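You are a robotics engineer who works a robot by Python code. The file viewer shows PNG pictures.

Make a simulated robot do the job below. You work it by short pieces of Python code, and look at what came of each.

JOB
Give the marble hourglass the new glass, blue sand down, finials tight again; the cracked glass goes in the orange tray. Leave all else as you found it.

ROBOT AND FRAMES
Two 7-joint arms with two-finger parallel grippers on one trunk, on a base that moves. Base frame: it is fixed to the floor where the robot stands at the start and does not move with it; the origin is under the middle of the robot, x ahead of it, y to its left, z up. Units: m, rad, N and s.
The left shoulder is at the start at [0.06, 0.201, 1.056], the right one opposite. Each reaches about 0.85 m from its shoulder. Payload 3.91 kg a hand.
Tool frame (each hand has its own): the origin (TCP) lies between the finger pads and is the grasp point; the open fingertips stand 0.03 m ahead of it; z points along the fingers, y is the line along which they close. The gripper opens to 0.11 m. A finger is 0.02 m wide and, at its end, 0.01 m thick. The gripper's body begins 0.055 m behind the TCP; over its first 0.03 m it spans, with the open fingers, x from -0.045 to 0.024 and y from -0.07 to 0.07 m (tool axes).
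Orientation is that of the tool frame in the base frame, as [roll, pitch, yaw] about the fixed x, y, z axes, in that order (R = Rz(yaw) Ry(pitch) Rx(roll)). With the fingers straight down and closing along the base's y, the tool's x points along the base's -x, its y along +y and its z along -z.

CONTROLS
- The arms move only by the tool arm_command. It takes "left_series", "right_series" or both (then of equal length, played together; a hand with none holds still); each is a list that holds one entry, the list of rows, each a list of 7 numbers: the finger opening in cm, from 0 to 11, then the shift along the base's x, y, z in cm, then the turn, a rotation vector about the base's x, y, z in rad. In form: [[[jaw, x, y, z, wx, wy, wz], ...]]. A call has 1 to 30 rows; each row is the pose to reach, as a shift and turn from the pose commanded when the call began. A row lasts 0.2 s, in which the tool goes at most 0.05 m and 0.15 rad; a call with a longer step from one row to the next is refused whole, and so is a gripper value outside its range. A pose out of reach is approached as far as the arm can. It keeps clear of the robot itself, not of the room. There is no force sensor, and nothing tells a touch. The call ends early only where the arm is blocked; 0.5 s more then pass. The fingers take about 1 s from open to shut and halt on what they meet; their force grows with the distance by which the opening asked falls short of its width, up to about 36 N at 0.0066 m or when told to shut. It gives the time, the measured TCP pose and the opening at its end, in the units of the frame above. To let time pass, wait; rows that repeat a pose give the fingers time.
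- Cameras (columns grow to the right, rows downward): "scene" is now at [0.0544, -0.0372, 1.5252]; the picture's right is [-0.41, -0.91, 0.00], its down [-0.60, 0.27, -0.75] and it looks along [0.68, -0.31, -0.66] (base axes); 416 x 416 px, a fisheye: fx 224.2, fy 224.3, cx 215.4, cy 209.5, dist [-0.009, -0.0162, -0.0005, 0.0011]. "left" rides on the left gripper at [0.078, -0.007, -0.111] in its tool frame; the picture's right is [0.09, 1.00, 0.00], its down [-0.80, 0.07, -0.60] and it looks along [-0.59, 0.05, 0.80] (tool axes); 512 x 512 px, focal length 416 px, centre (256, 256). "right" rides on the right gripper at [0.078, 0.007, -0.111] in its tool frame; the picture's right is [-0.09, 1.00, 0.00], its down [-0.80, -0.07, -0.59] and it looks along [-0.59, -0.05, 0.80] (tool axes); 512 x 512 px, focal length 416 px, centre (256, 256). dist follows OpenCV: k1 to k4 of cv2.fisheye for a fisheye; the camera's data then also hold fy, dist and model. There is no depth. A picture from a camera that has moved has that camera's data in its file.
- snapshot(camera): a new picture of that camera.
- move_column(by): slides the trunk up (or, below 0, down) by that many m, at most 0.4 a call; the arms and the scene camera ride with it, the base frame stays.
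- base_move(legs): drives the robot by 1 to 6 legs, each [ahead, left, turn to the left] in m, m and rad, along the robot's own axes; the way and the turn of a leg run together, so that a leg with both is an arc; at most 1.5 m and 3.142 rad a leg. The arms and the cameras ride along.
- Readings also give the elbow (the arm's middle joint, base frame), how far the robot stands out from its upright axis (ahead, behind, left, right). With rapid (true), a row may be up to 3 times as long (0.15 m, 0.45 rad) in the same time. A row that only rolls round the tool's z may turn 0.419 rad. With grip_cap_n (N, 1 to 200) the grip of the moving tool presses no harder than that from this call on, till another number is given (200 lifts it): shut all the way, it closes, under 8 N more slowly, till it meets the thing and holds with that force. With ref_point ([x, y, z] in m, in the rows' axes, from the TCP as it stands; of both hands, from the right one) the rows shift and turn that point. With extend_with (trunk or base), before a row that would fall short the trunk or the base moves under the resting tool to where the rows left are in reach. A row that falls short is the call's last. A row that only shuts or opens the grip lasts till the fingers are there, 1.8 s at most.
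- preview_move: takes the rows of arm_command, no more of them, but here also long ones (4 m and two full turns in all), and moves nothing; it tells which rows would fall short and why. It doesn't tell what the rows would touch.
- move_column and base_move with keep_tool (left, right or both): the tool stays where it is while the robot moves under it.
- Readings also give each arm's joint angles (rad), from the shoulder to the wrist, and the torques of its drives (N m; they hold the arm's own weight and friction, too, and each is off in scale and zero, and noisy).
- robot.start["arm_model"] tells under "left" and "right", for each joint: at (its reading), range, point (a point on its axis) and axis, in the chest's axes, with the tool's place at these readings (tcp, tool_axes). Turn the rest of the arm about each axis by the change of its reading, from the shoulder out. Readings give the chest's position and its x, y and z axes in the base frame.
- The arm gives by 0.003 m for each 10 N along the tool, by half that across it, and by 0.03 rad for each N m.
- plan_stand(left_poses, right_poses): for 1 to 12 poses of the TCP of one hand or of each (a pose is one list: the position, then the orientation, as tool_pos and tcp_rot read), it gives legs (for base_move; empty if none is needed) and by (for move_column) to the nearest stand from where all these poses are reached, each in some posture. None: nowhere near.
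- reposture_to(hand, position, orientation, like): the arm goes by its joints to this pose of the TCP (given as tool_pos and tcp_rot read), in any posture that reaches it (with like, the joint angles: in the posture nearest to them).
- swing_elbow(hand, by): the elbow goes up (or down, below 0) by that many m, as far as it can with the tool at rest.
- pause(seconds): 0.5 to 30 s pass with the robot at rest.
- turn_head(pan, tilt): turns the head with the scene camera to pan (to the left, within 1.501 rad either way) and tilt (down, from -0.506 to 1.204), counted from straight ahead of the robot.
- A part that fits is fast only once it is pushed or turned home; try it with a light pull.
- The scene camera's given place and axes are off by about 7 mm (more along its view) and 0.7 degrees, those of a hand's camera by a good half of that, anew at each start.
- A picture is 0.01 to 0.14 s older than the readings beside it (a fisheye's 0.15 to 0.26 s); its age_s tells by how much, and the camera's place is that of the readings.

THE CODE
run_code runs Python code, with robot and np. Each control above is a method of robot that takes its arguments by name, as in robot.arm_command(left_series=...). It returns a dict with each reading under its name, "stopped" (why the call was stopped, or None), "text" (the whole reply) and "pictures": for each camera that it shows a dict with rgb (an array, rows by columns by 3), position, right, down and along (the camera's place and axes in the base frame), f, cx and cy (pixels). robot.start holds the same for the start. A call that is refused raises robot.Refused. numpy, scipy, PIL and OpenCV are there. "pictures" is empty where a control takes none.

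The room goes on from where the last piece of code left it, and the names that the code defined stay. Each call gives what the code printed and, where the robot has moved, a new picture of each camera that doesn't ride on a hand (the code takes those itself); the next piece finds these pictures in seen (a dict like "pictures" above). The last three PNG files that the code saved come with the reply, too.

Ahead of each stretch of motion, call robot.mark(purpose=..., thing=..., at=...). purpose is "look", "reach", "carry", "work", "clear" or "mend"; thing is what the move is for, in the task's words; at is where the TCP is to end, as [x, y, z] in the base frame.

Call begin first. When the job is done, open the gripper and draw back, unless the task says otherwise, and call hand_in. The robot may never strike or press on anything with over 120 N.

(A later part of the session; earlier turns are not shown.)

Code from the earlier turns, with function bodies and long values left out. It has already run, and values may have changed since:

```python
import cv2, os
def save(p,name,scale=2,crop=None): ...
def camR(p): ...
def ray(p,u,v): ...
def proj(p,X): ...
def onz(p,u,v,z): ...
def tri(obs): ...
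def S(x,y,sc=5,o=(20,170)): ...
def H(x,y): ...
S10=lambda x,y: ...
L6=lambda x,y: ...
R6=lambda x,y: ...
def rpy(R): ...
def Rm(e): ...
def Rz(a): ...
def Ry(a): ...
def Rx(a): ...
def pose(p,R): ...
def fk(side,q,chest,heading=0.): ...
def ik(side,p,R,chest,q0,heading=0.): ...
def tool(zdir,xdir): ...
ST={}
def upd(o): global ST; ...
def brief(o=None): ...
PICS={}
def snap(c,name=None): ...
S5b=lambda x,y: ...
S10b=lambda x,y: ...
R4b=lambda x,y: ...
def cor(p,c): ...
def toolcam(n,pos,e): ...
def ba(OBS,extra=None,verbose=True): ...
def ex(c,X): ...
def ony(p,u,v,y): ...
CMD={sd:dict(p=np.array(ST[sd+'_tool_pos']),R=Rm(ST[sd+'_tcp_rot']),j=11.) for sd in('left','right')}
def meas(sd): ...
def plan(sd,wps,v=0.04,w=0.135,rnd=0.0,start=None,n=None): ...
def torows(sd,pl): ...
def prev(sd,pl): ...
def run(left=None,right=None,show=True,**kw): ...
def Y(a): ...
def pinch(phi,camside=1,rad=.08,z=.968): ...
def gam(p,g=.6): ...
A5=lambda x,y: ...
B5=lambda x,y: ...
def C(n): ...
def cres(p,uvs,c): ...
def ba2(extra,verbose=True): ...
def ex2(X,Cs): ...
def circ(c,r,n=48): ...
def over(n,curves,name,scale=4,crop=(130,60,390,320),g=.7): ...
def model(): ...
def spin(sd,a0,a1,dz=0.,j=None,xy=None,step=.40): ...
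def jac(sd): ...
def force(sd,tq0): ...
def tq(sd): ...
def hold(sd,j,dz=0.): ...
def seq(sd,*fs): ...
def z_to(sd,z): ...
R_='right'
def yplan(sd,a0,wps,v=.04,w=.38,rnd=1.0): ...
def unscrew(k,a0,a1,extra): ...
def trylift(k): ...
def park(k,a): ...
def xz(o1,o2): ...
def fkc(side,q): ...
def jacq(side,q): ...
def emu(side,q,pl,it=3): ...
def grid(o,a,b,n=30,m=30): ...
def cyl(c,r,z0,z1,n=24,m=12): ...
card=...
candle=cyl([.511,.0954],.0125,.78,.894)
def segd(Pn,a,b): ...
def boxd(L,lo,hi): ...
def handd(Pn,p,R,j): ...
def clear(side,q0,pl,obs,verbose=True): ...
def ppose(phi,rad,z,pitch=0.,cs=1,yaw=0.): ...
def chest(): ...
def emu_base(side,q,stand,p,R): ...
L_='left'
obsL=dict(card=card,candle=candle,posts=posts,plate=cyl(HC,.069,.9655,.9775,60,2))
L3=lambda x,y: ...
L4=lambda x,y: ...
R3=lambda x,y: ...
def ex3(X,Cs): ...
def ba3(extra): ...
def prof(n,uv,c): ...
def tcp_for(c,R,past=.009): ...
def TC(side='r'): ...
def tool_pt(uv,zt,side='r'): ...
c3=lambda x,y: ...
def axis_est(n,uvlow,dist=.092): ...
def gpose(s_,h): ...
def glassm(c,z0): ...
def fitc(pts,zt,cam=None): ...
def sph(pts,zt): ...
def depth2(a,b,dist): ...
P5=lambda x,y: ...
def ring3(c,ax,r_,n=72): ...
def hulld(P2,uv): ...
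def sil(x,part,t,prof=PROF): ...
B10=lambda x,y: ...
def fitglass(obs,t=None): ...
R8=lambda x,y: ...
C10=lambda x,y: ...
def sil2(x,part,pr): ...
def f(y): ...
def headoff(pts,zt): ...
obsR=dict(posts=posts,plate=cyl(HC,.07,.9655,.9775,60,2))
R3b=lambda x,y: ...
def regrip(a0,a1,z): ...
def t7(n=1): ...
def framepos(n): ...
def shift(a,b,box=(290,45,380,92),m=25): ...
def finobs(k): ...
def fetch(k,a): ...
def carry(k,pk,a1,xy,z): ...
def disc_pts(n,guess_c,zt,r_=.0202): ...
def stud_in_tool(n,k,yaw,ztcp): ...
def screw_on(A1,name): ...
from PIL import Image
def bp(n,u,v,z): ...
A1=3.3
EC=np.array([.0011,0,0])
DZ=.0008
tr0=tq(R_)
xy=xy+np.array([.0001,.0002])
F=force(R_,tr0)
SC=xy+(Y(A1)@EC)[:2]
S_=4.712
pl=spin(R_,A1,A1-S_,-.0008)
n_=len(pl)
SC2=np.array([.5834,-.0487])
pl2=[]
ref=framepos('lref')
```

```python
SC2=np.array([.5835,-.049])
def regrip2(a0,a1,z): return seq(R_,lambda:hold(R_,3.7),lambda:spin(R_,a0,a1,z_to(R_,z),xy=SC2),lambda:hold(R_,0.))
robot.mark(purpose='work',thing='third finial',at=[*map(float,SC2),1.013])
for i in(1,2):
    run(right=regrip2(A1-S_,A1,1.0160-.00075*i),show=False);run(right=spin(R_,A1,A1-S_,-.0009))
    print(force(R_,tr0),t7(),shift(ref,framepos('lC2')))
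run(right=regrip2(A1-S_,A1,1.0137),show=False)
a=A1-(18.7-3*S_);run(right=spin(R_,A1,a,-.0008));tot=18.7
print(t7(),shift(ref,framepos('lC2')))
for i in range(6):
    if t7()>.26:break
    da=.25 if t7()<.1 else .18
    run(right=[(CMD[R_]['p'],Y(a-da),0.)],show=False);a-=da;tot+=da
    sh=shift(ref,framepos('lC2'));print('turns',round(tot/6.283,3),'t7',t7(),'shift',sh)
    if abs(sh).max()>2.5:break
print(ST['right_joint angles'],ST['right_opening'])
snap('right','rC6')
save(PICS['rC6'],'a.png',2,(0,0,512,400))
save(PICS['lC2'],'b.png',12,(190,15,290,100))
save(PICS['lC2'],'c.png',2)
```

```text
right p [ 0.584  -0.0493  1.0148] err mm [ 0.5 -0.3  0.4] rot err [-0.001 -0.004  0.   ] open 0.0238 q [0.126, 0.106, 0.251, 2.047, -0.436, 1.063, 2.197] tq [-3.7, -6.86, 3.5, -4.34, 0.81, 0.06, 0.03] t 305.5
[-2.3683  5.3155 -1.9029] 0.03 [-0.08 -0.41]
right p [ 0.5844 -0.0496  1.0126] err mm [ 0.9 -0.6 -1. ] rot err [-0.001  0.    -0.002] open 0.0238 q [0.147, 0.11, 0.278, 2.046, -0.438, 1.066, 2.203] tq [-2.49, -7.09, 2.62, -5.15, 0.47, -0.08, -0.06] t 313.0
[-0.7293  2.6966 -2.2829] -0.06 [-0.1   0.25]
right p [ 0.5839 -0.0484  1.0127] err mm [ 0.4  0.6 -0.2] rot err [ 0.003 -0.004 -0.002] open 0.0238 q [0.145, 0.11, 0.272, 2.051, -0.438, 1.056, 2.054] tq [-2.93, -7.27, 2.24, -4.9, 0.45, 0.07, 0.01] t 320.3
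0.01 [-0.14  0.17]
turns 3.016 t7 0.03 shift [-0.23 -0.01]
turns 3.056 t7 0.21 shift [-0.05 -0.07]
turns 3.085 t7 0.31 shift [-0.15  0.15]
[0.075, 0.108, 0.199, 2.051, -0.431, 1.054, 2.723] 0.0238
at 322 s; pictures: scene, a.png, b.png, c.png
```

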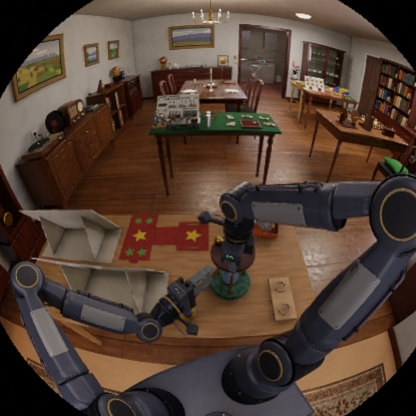

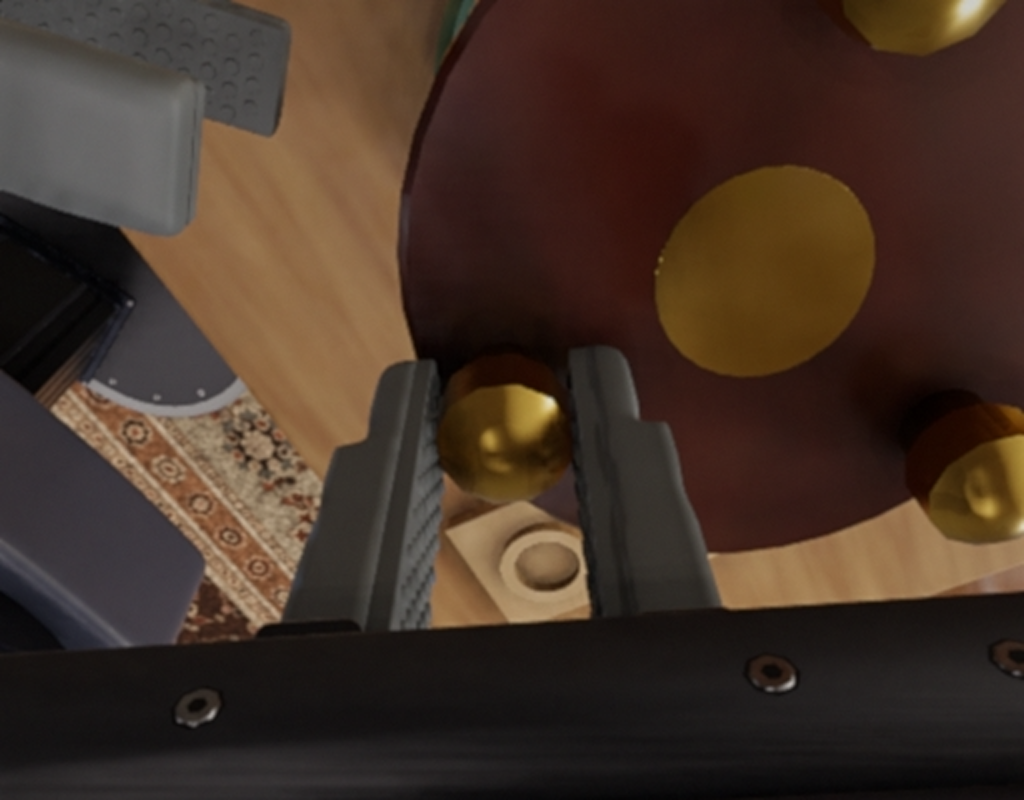

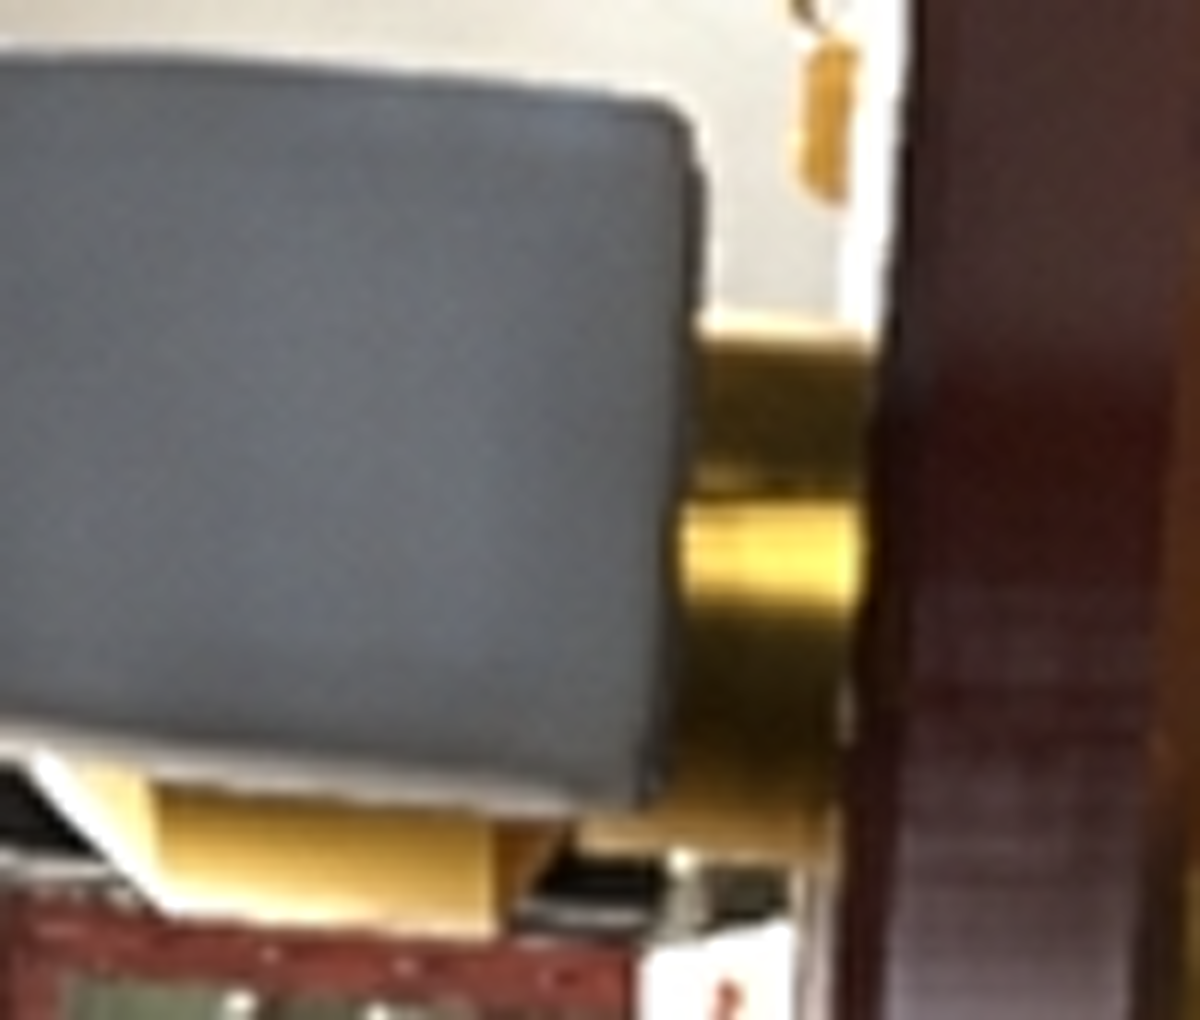

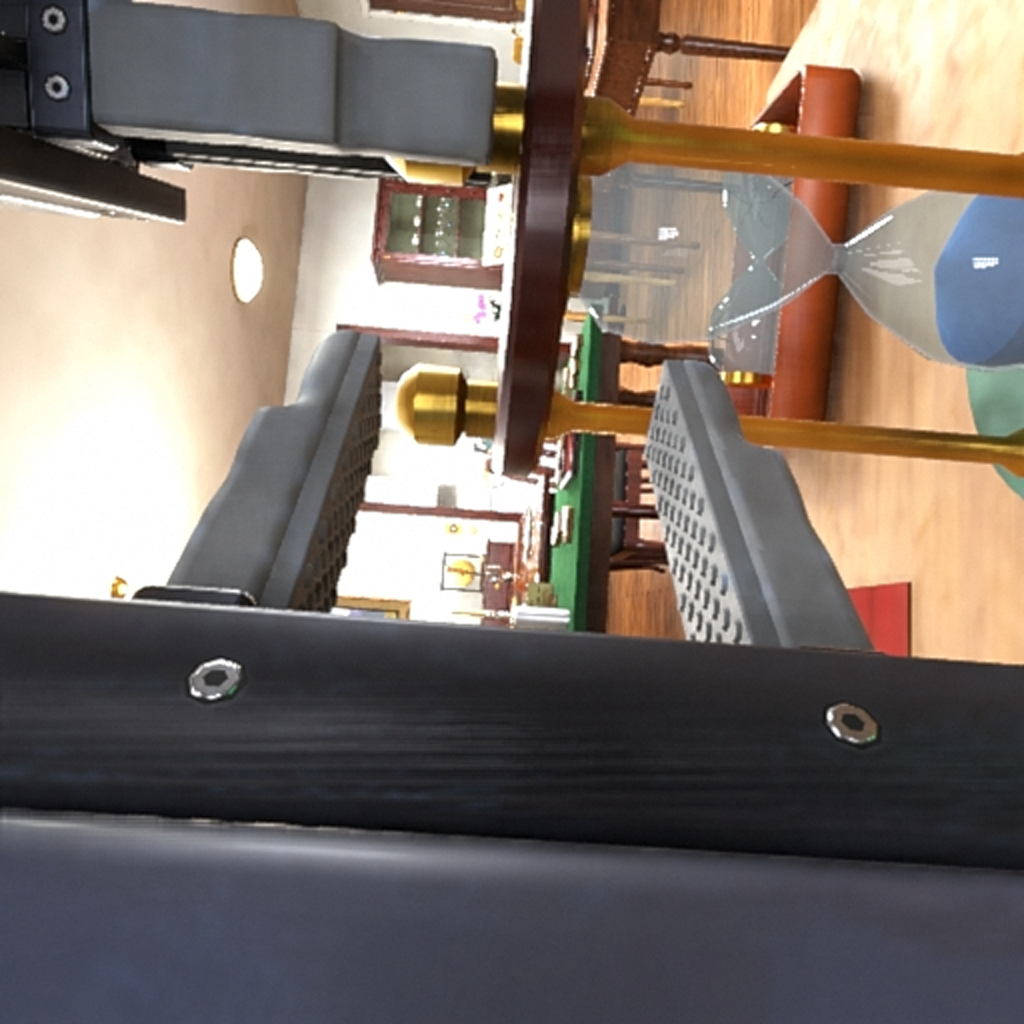

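```python
print([k for k in('card','candle','obsL') if k in globals()], a)
obsR['finC']=finobs('C')
c=CMD[R_]
plR=seq(R_,lambda:hold(R_,3.8),lambda:yplan(R_,a,[(c['p']+[0,0,.055],a+.1,4.0),([.56,-.19,1.11],a+.6,8.0)],w=.147,v=.035,rnd=.8))
res=clear(R_,ST['right_joint angles'],plR[1:],obsR)
for r in plR:print(np.round(r[0],3),round(r[2],1))
print(ppose(137,.14,1.06,25), ppose(137,.17,1.04,20))
```

```text
['card', 'candle', 'obsL'] -1.9440000000000002
{'posts': (np.float64(0.021), 'fing', 0), 'plate': (np.float64(0.022), 'fing', 0), 'fin': (np.float64(0.052), 'fing', 0), 'glass': (np.float64(0.04), 'fing', 0), 'finB': (np.float64(0.047), 'fing', 0), 'finC': (np.float64(0.006), 'fing', 0)} jm (np.float64(0.32), 7, 0) err 0.0 n 7 q [ 0.16 -0.28 -0.03  1.94 -0.35  1.41  1.63] elbow [ 0.264 -0.276  1.365]
[ 0.584 -0.049  1.013] 3.8
[ 0.584 -0.049  1.03 ] 3.9
[ 0.583 -0.055  1.06 ] 4.1
[ 0.579 -0.077  1.076] 4.8
[ 0.573 -0.11   1.086] 5.7
[ 0.568 -0.142  1.096] 6.6
[ 0.563 -0.174  1.105] 7.5
[ 0.56 -0.19  1.11] 8.0
(array([0.5338, 0.044 , 1.06  ]), array([[-0.682 , -0.3091,  0.6628],
       [-0.7314,  0.2882, -0.6181],
       [-0.    , -0.9063, -0.4226]])) (array([0.5119, 0.0645, 1.04  ]), array([[-0.682 , -0.2501,  0.6872],
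       [-0.7314,  0.2333, -0.6409],
       [ 0.    , -0.9397, -0.342 ]]))
at 322 s; pictures: none, as the robot has not moved
```

```python
print(list(obsL.keys()))
ob=dict(card=card,candle=candle,plate=obsR['plate'],finA=finobs('A'),finC=finobs('C'))
cands={}
for nm,w in dict(a=[ppose(137,.14,1.06,25)],b=[ppose(139,.15,1.02,12),ppose(142,.185,1.10,25)],c=[ppose(139,.15,1.02,10),ppose(143,.19,1.10,15)],d=[ppose(140,.15,1.02,10),ppose(146,.19,1.11,25)]).items():
    pl=plan(L_,[(p,R,7.0) for p,R in w],v=.035,rnd=.8);cands[nm]=pl
    print(nm,np.round(w[-1][0],3));clear(L_,ST['left_joint angles'],pl,ob)
clear(L_,ST['left_joint angles'],hold(L_,5.),ob);
```

```text
['card', 'candle', 'posts', 'plate']
a [0.534 0.044 1.06 ]
{'card': (np.float64(0.043), 'body', 2), 'candle': (np.float64(0.036), 'body', 0), 'plate': (np.float64(0.028), 'fing', 0), 'finA': (np.float64(0.08), 'fing', 0), 'finC': (np.float64(0.049), 'fing', 0)} jm (np.float64(0.34), 4, 1) err 0.0 n 5 q [-0.02  0.52  0.77  2.24 -0.03 -0.24  0.91] elbow [0.247 0.374 1.329]
b [0.49  0.062 1.1  ]
{'card': (np.float64(0.045), 'body', 0), 'candle': (np.float64(0.037), 'body', 0), 'plate': (np.float64(0.033), 'fing', 0), 'finA': (np.float64(0.085), 'fing', 0), 'finC': (np.float64(0.053), 'fing', 0)} jm (np.float64(0.25), 4, 3) err 0.0 n 6 q [ 0.12  0.24  0.95  2.35  0.09 -0.17  1.01] elbow [0.158 0.359 1.358]
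c [0.484 0.063 1.1  ]
{'card': (np.float64(0.045), 'body', 0), 'candle': (np.float64(0.037), 'body', 0), 'plate': (np.float64(0.033), 'fing', 0), 'finA': (np.float64(0.085), 'fing', 0), 'finC': (np.float64(0.053), 'fing', 0)} jm (np.float64(0.19), 4, 4) err 0.0 n 6 q [ 0.22  0.34  1.04  2.46 -0.03 -0.47  1.04] elbow [0.181 0.382 1.343]
d [0.479 0.055 1.11 ]
{'card': (np.float64(0.047), 'body', 0), 'candle': (np.float64(0.038), 'body', 0), 'plate': (np.float64(0.033), 'fing', 0), 'finA': (np.float64(0.086), 'fing', 0), 'finC': (np.float64(0.053), 'fing', 0)} jm (np.float64(0.22), 4, 3) err 0.0 n 6 q [-0.09  0.14  0.82  2.37  0.41 -0.2   0.85] elbow [0.135 0.337 1.369]
{'card': (np.float64(0.046), 'body', 0), 'candle': (np.float64(0.023), 'body', 0), 'plate': (np.float64(0.029), 'fing', 0), 'finA': (np.float64(0.079), 'fing', 0), 'finC': (np.float64(0.048), 'fing', 0)} jm (np.float64(0.39), 4, 0) err 0.0 n 1 q [ 0.19  1.19  0.69  2.26 -0.67 -0.9   0.78] elbow [0.374 0.433 1.146]
at 322 s; pictures: none, as the robot has not moved
```

```python
robot.mark(purpose='clear',thing='marble hourglass',at=[0.56,-0.19,1.11])
plL=hold(L_,5.)*2+cands['b']
print(len(plL),len(plR))
run(left=plL,right=plR)
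snap('scene','sF');snap('left','lF');snap('right','rF')
save(PICS['sF'],'a.png',5,(110,180,330,340))
save(PICS['lF'],'b.png',2)
save(PICS['rF'],'c.png',2)
```

```text
8 8
left p [0.4877 0.0642 1.0998] err mm [-2.7  1.8 -0.2] rot err [-0.003  0.002  0.001] open 0.0697 q [0.112, 0.237, 0.939, 2.363, 0.059, -0.188, 1.042] tq [-4.36, -6.87, 5.09, -5.01, -0.27, -0.82, 0.01] t 324.6
right p [ 0.5617 -0.1901  1.1106] err mm [ 1.7 -0.1  0.6] rot err [ 0.001  0.003 -0.004] open 0.0798 q [0.201, -0.274, -0.009, 1.943, -0.344, 1.395, 1.618] tq [-0.54, -3.3, 2.05, -6.16, -0.05, -0.12, 0.05] t 324.6
at 325 s; pictures: scene, a.png, b.png, c.png
```

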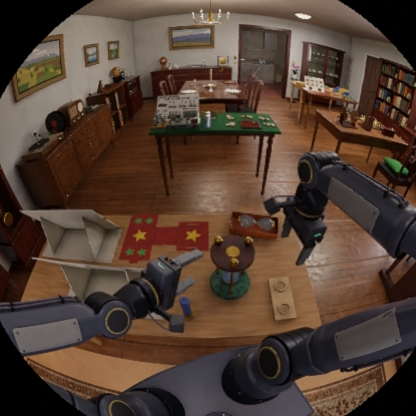

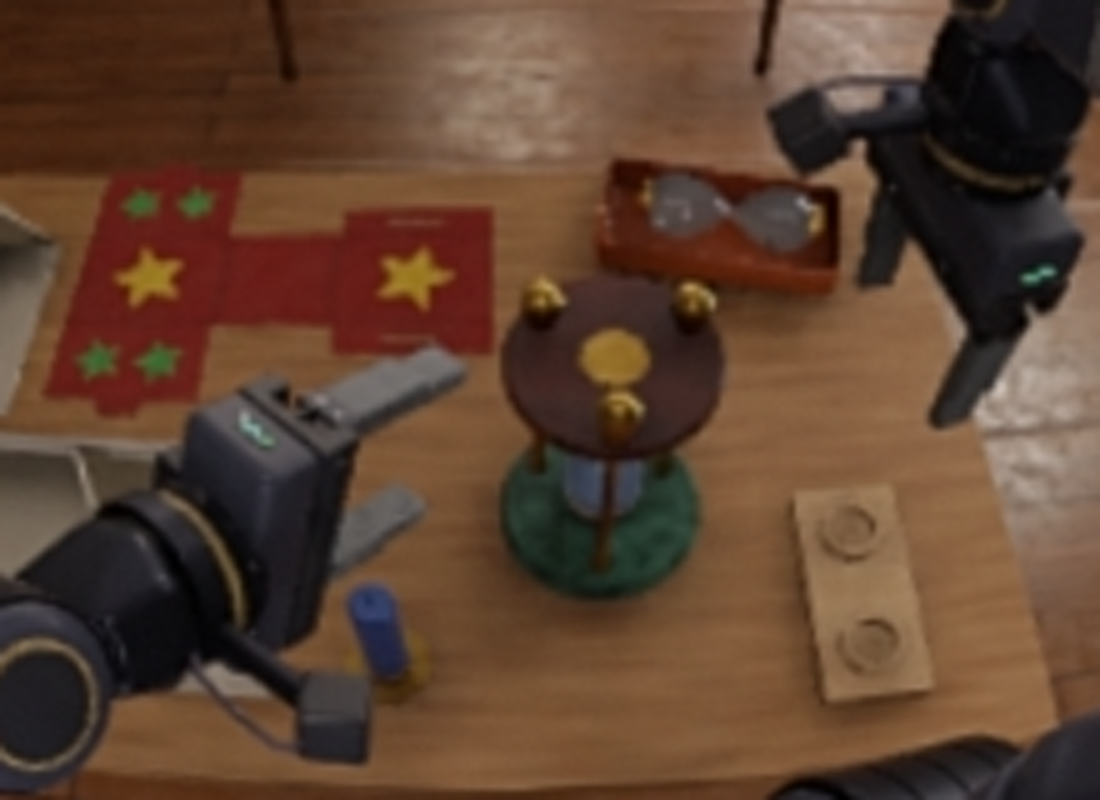

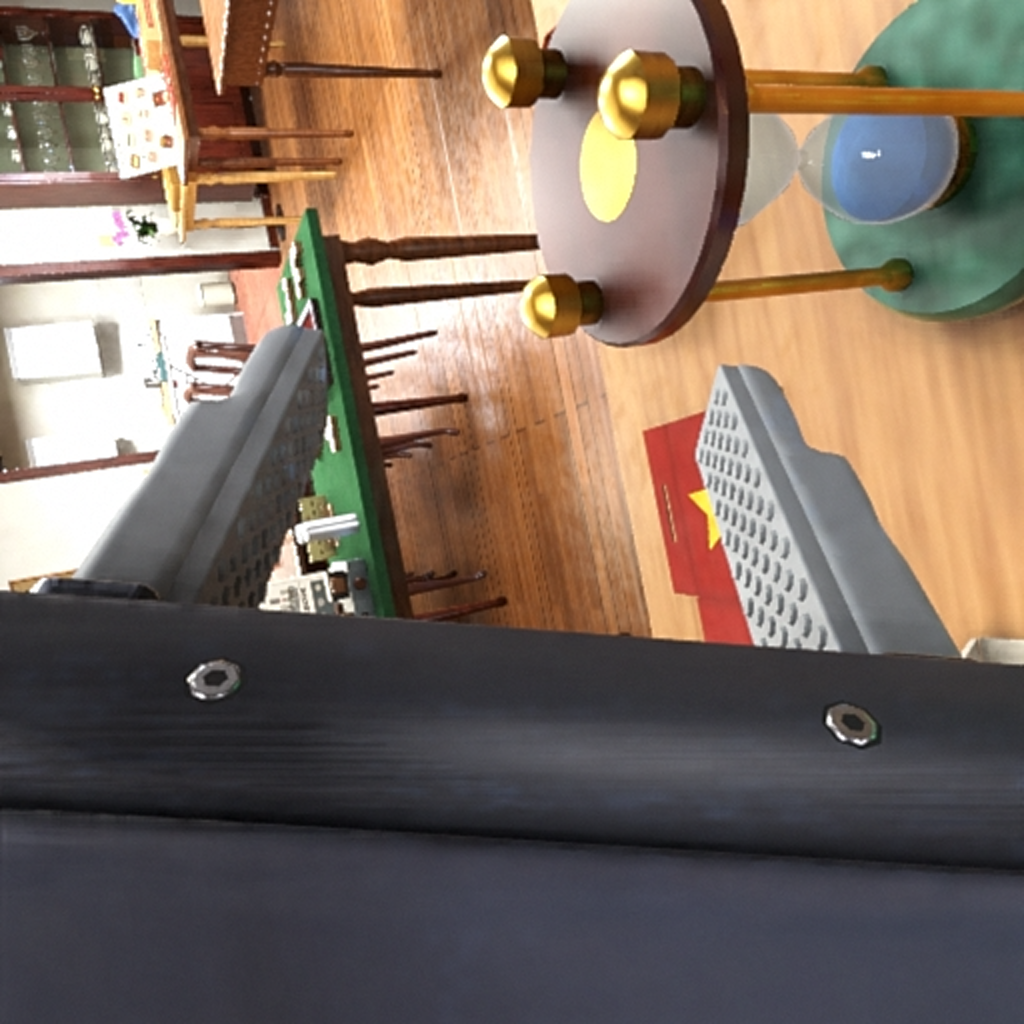

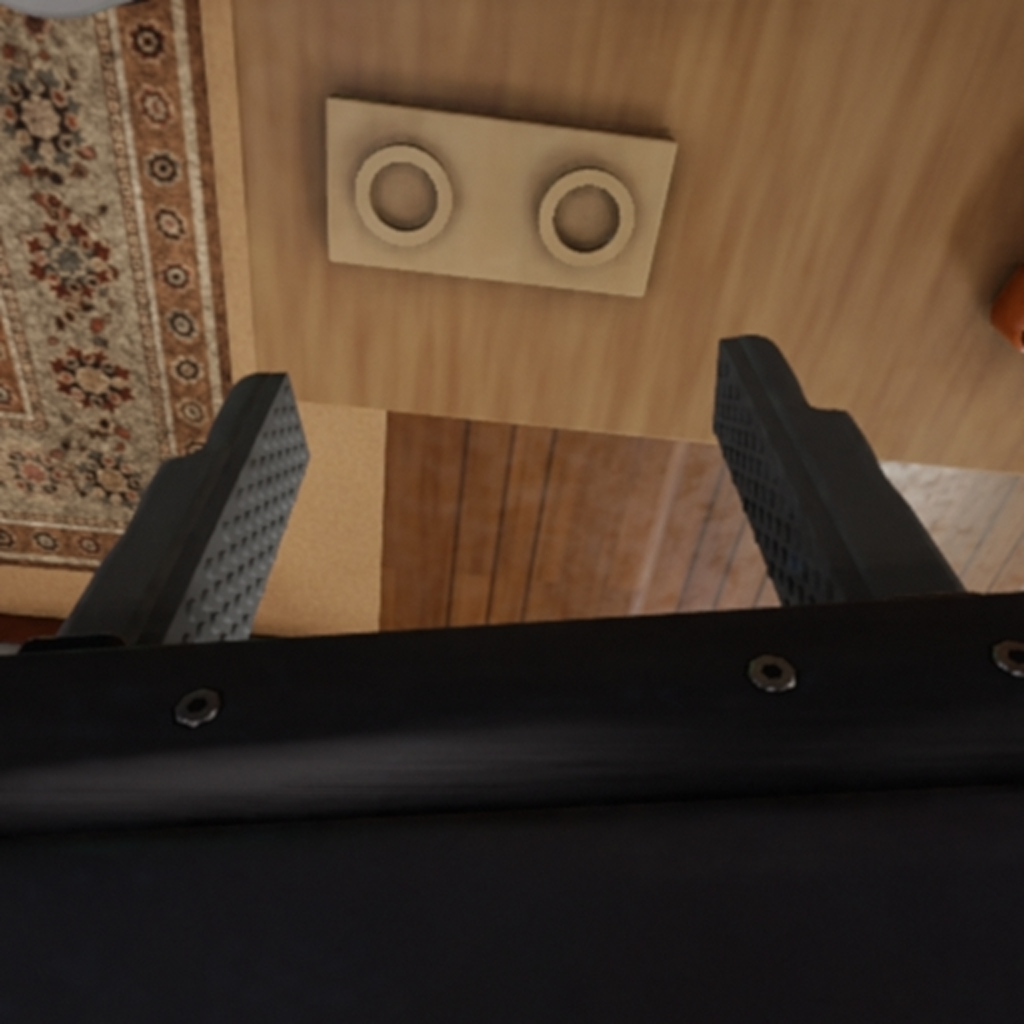

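```python
ss=[k for k in PICS if k[0]=='s']
for k in ss:print(k,np.round(PICS[k]['position'],3),np.round(PICS[k]['along'],2))
same=[k for k in ss if np.linalg.norm(np.array(PICS[k]['position'])-PICS['sF']['position'])<.03]
k0=same[0] if same[0]!='sF' else ss[0]
print(k0)
f=lambda im:cv2.resize(im[170:370,0:350],None,fx=3.5,fy=3.5,interpolation=cv2.INTER_CUBIC)
Image.fromarray(np.vstack([f(PICS[k0]['rgb']),f(PICS['sF']['rgb'])])).save('a.png')
Image.fromarray(cv2.resize(robot.start['pictures']['scene']['rgb'],None,fx=2.5,fy=2.5,interpolation=cv2.INTER_CUBIC)).save('b.png')
```

```text
s0 [ 0.054 -0.037  1.525] [ 0.68 -0.31 -0.66]
s1 [ 0.276 -0.017  1.522] [ 0.67 -0.31 -0.67]
s2 [ 0.234 -0.003  1.522] [ 0.74  0.   -0.67]
s3 [ 0.234 -0.002  1.523] [ 0.74  0.   -0.67]
sF [ 0.233 -0.002  1.523] [ 0.74  0.   -0.67]
s2
at 325 s; pictures: a.png, b.png
```

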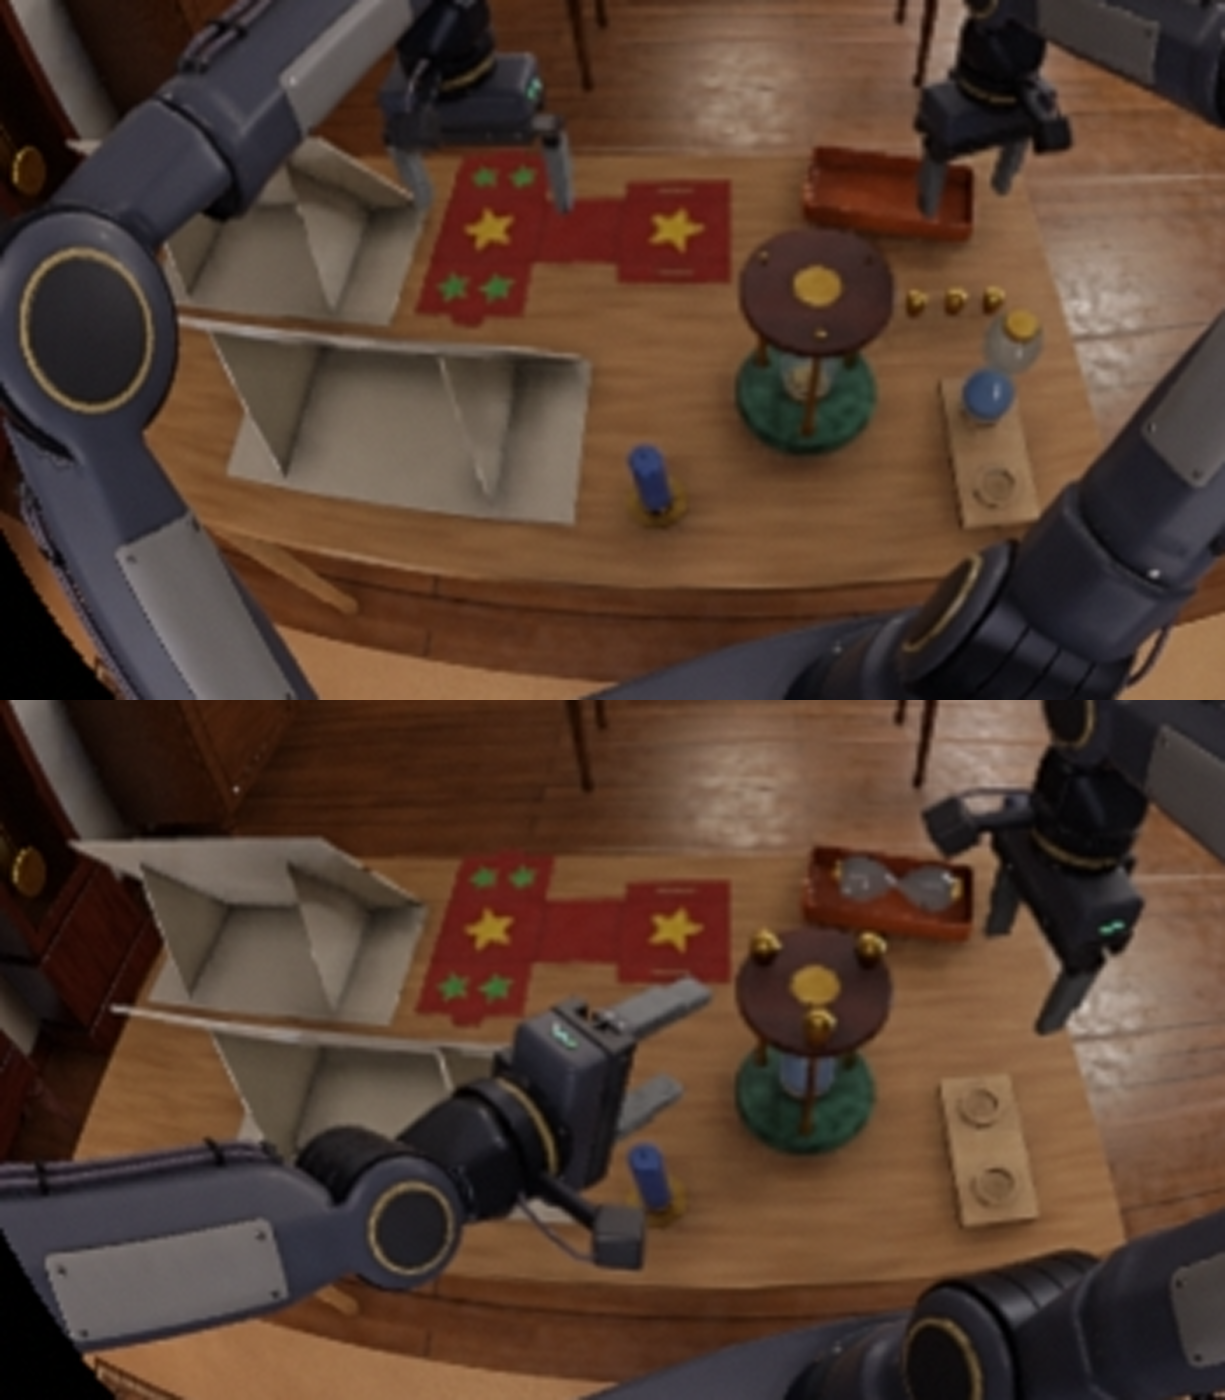

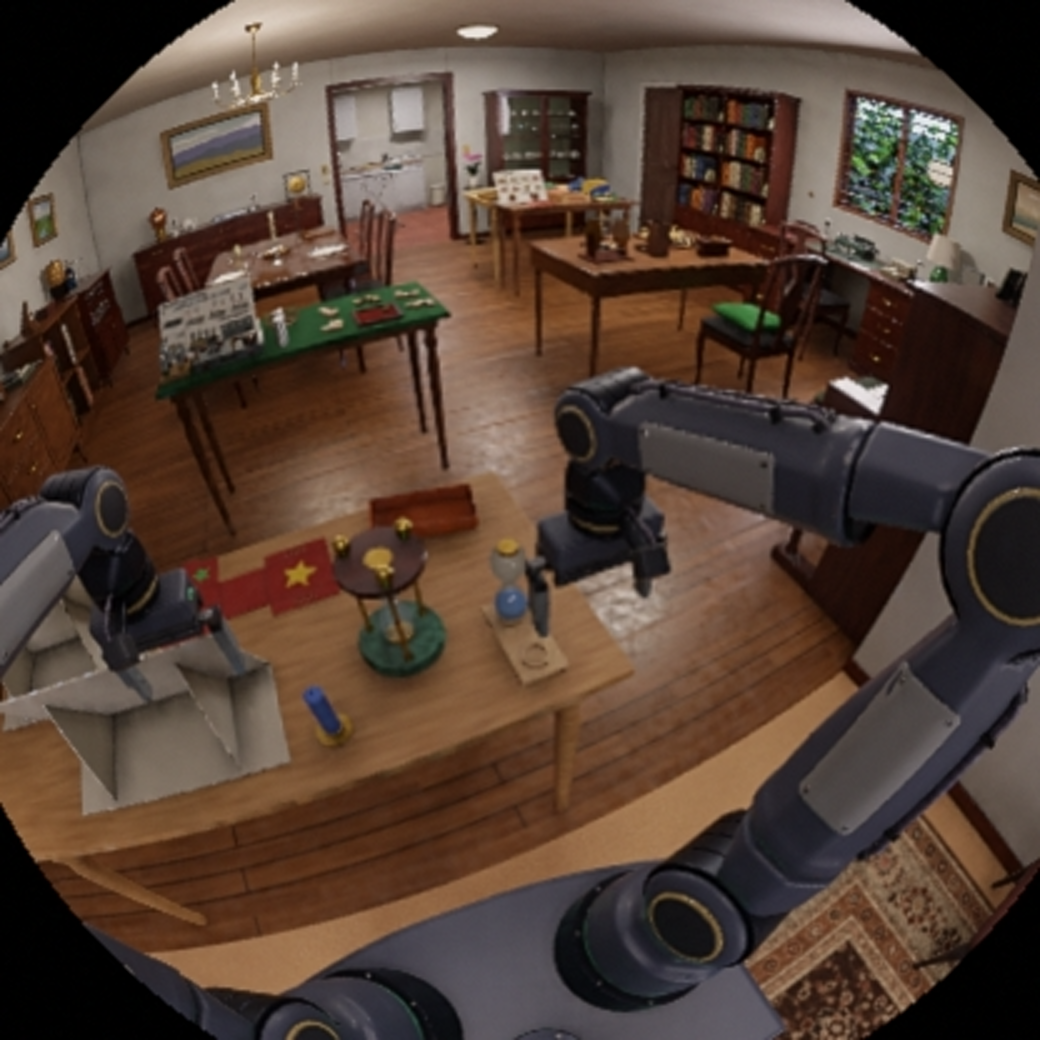

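Request:
hand_in()

```text
Handed in.
```

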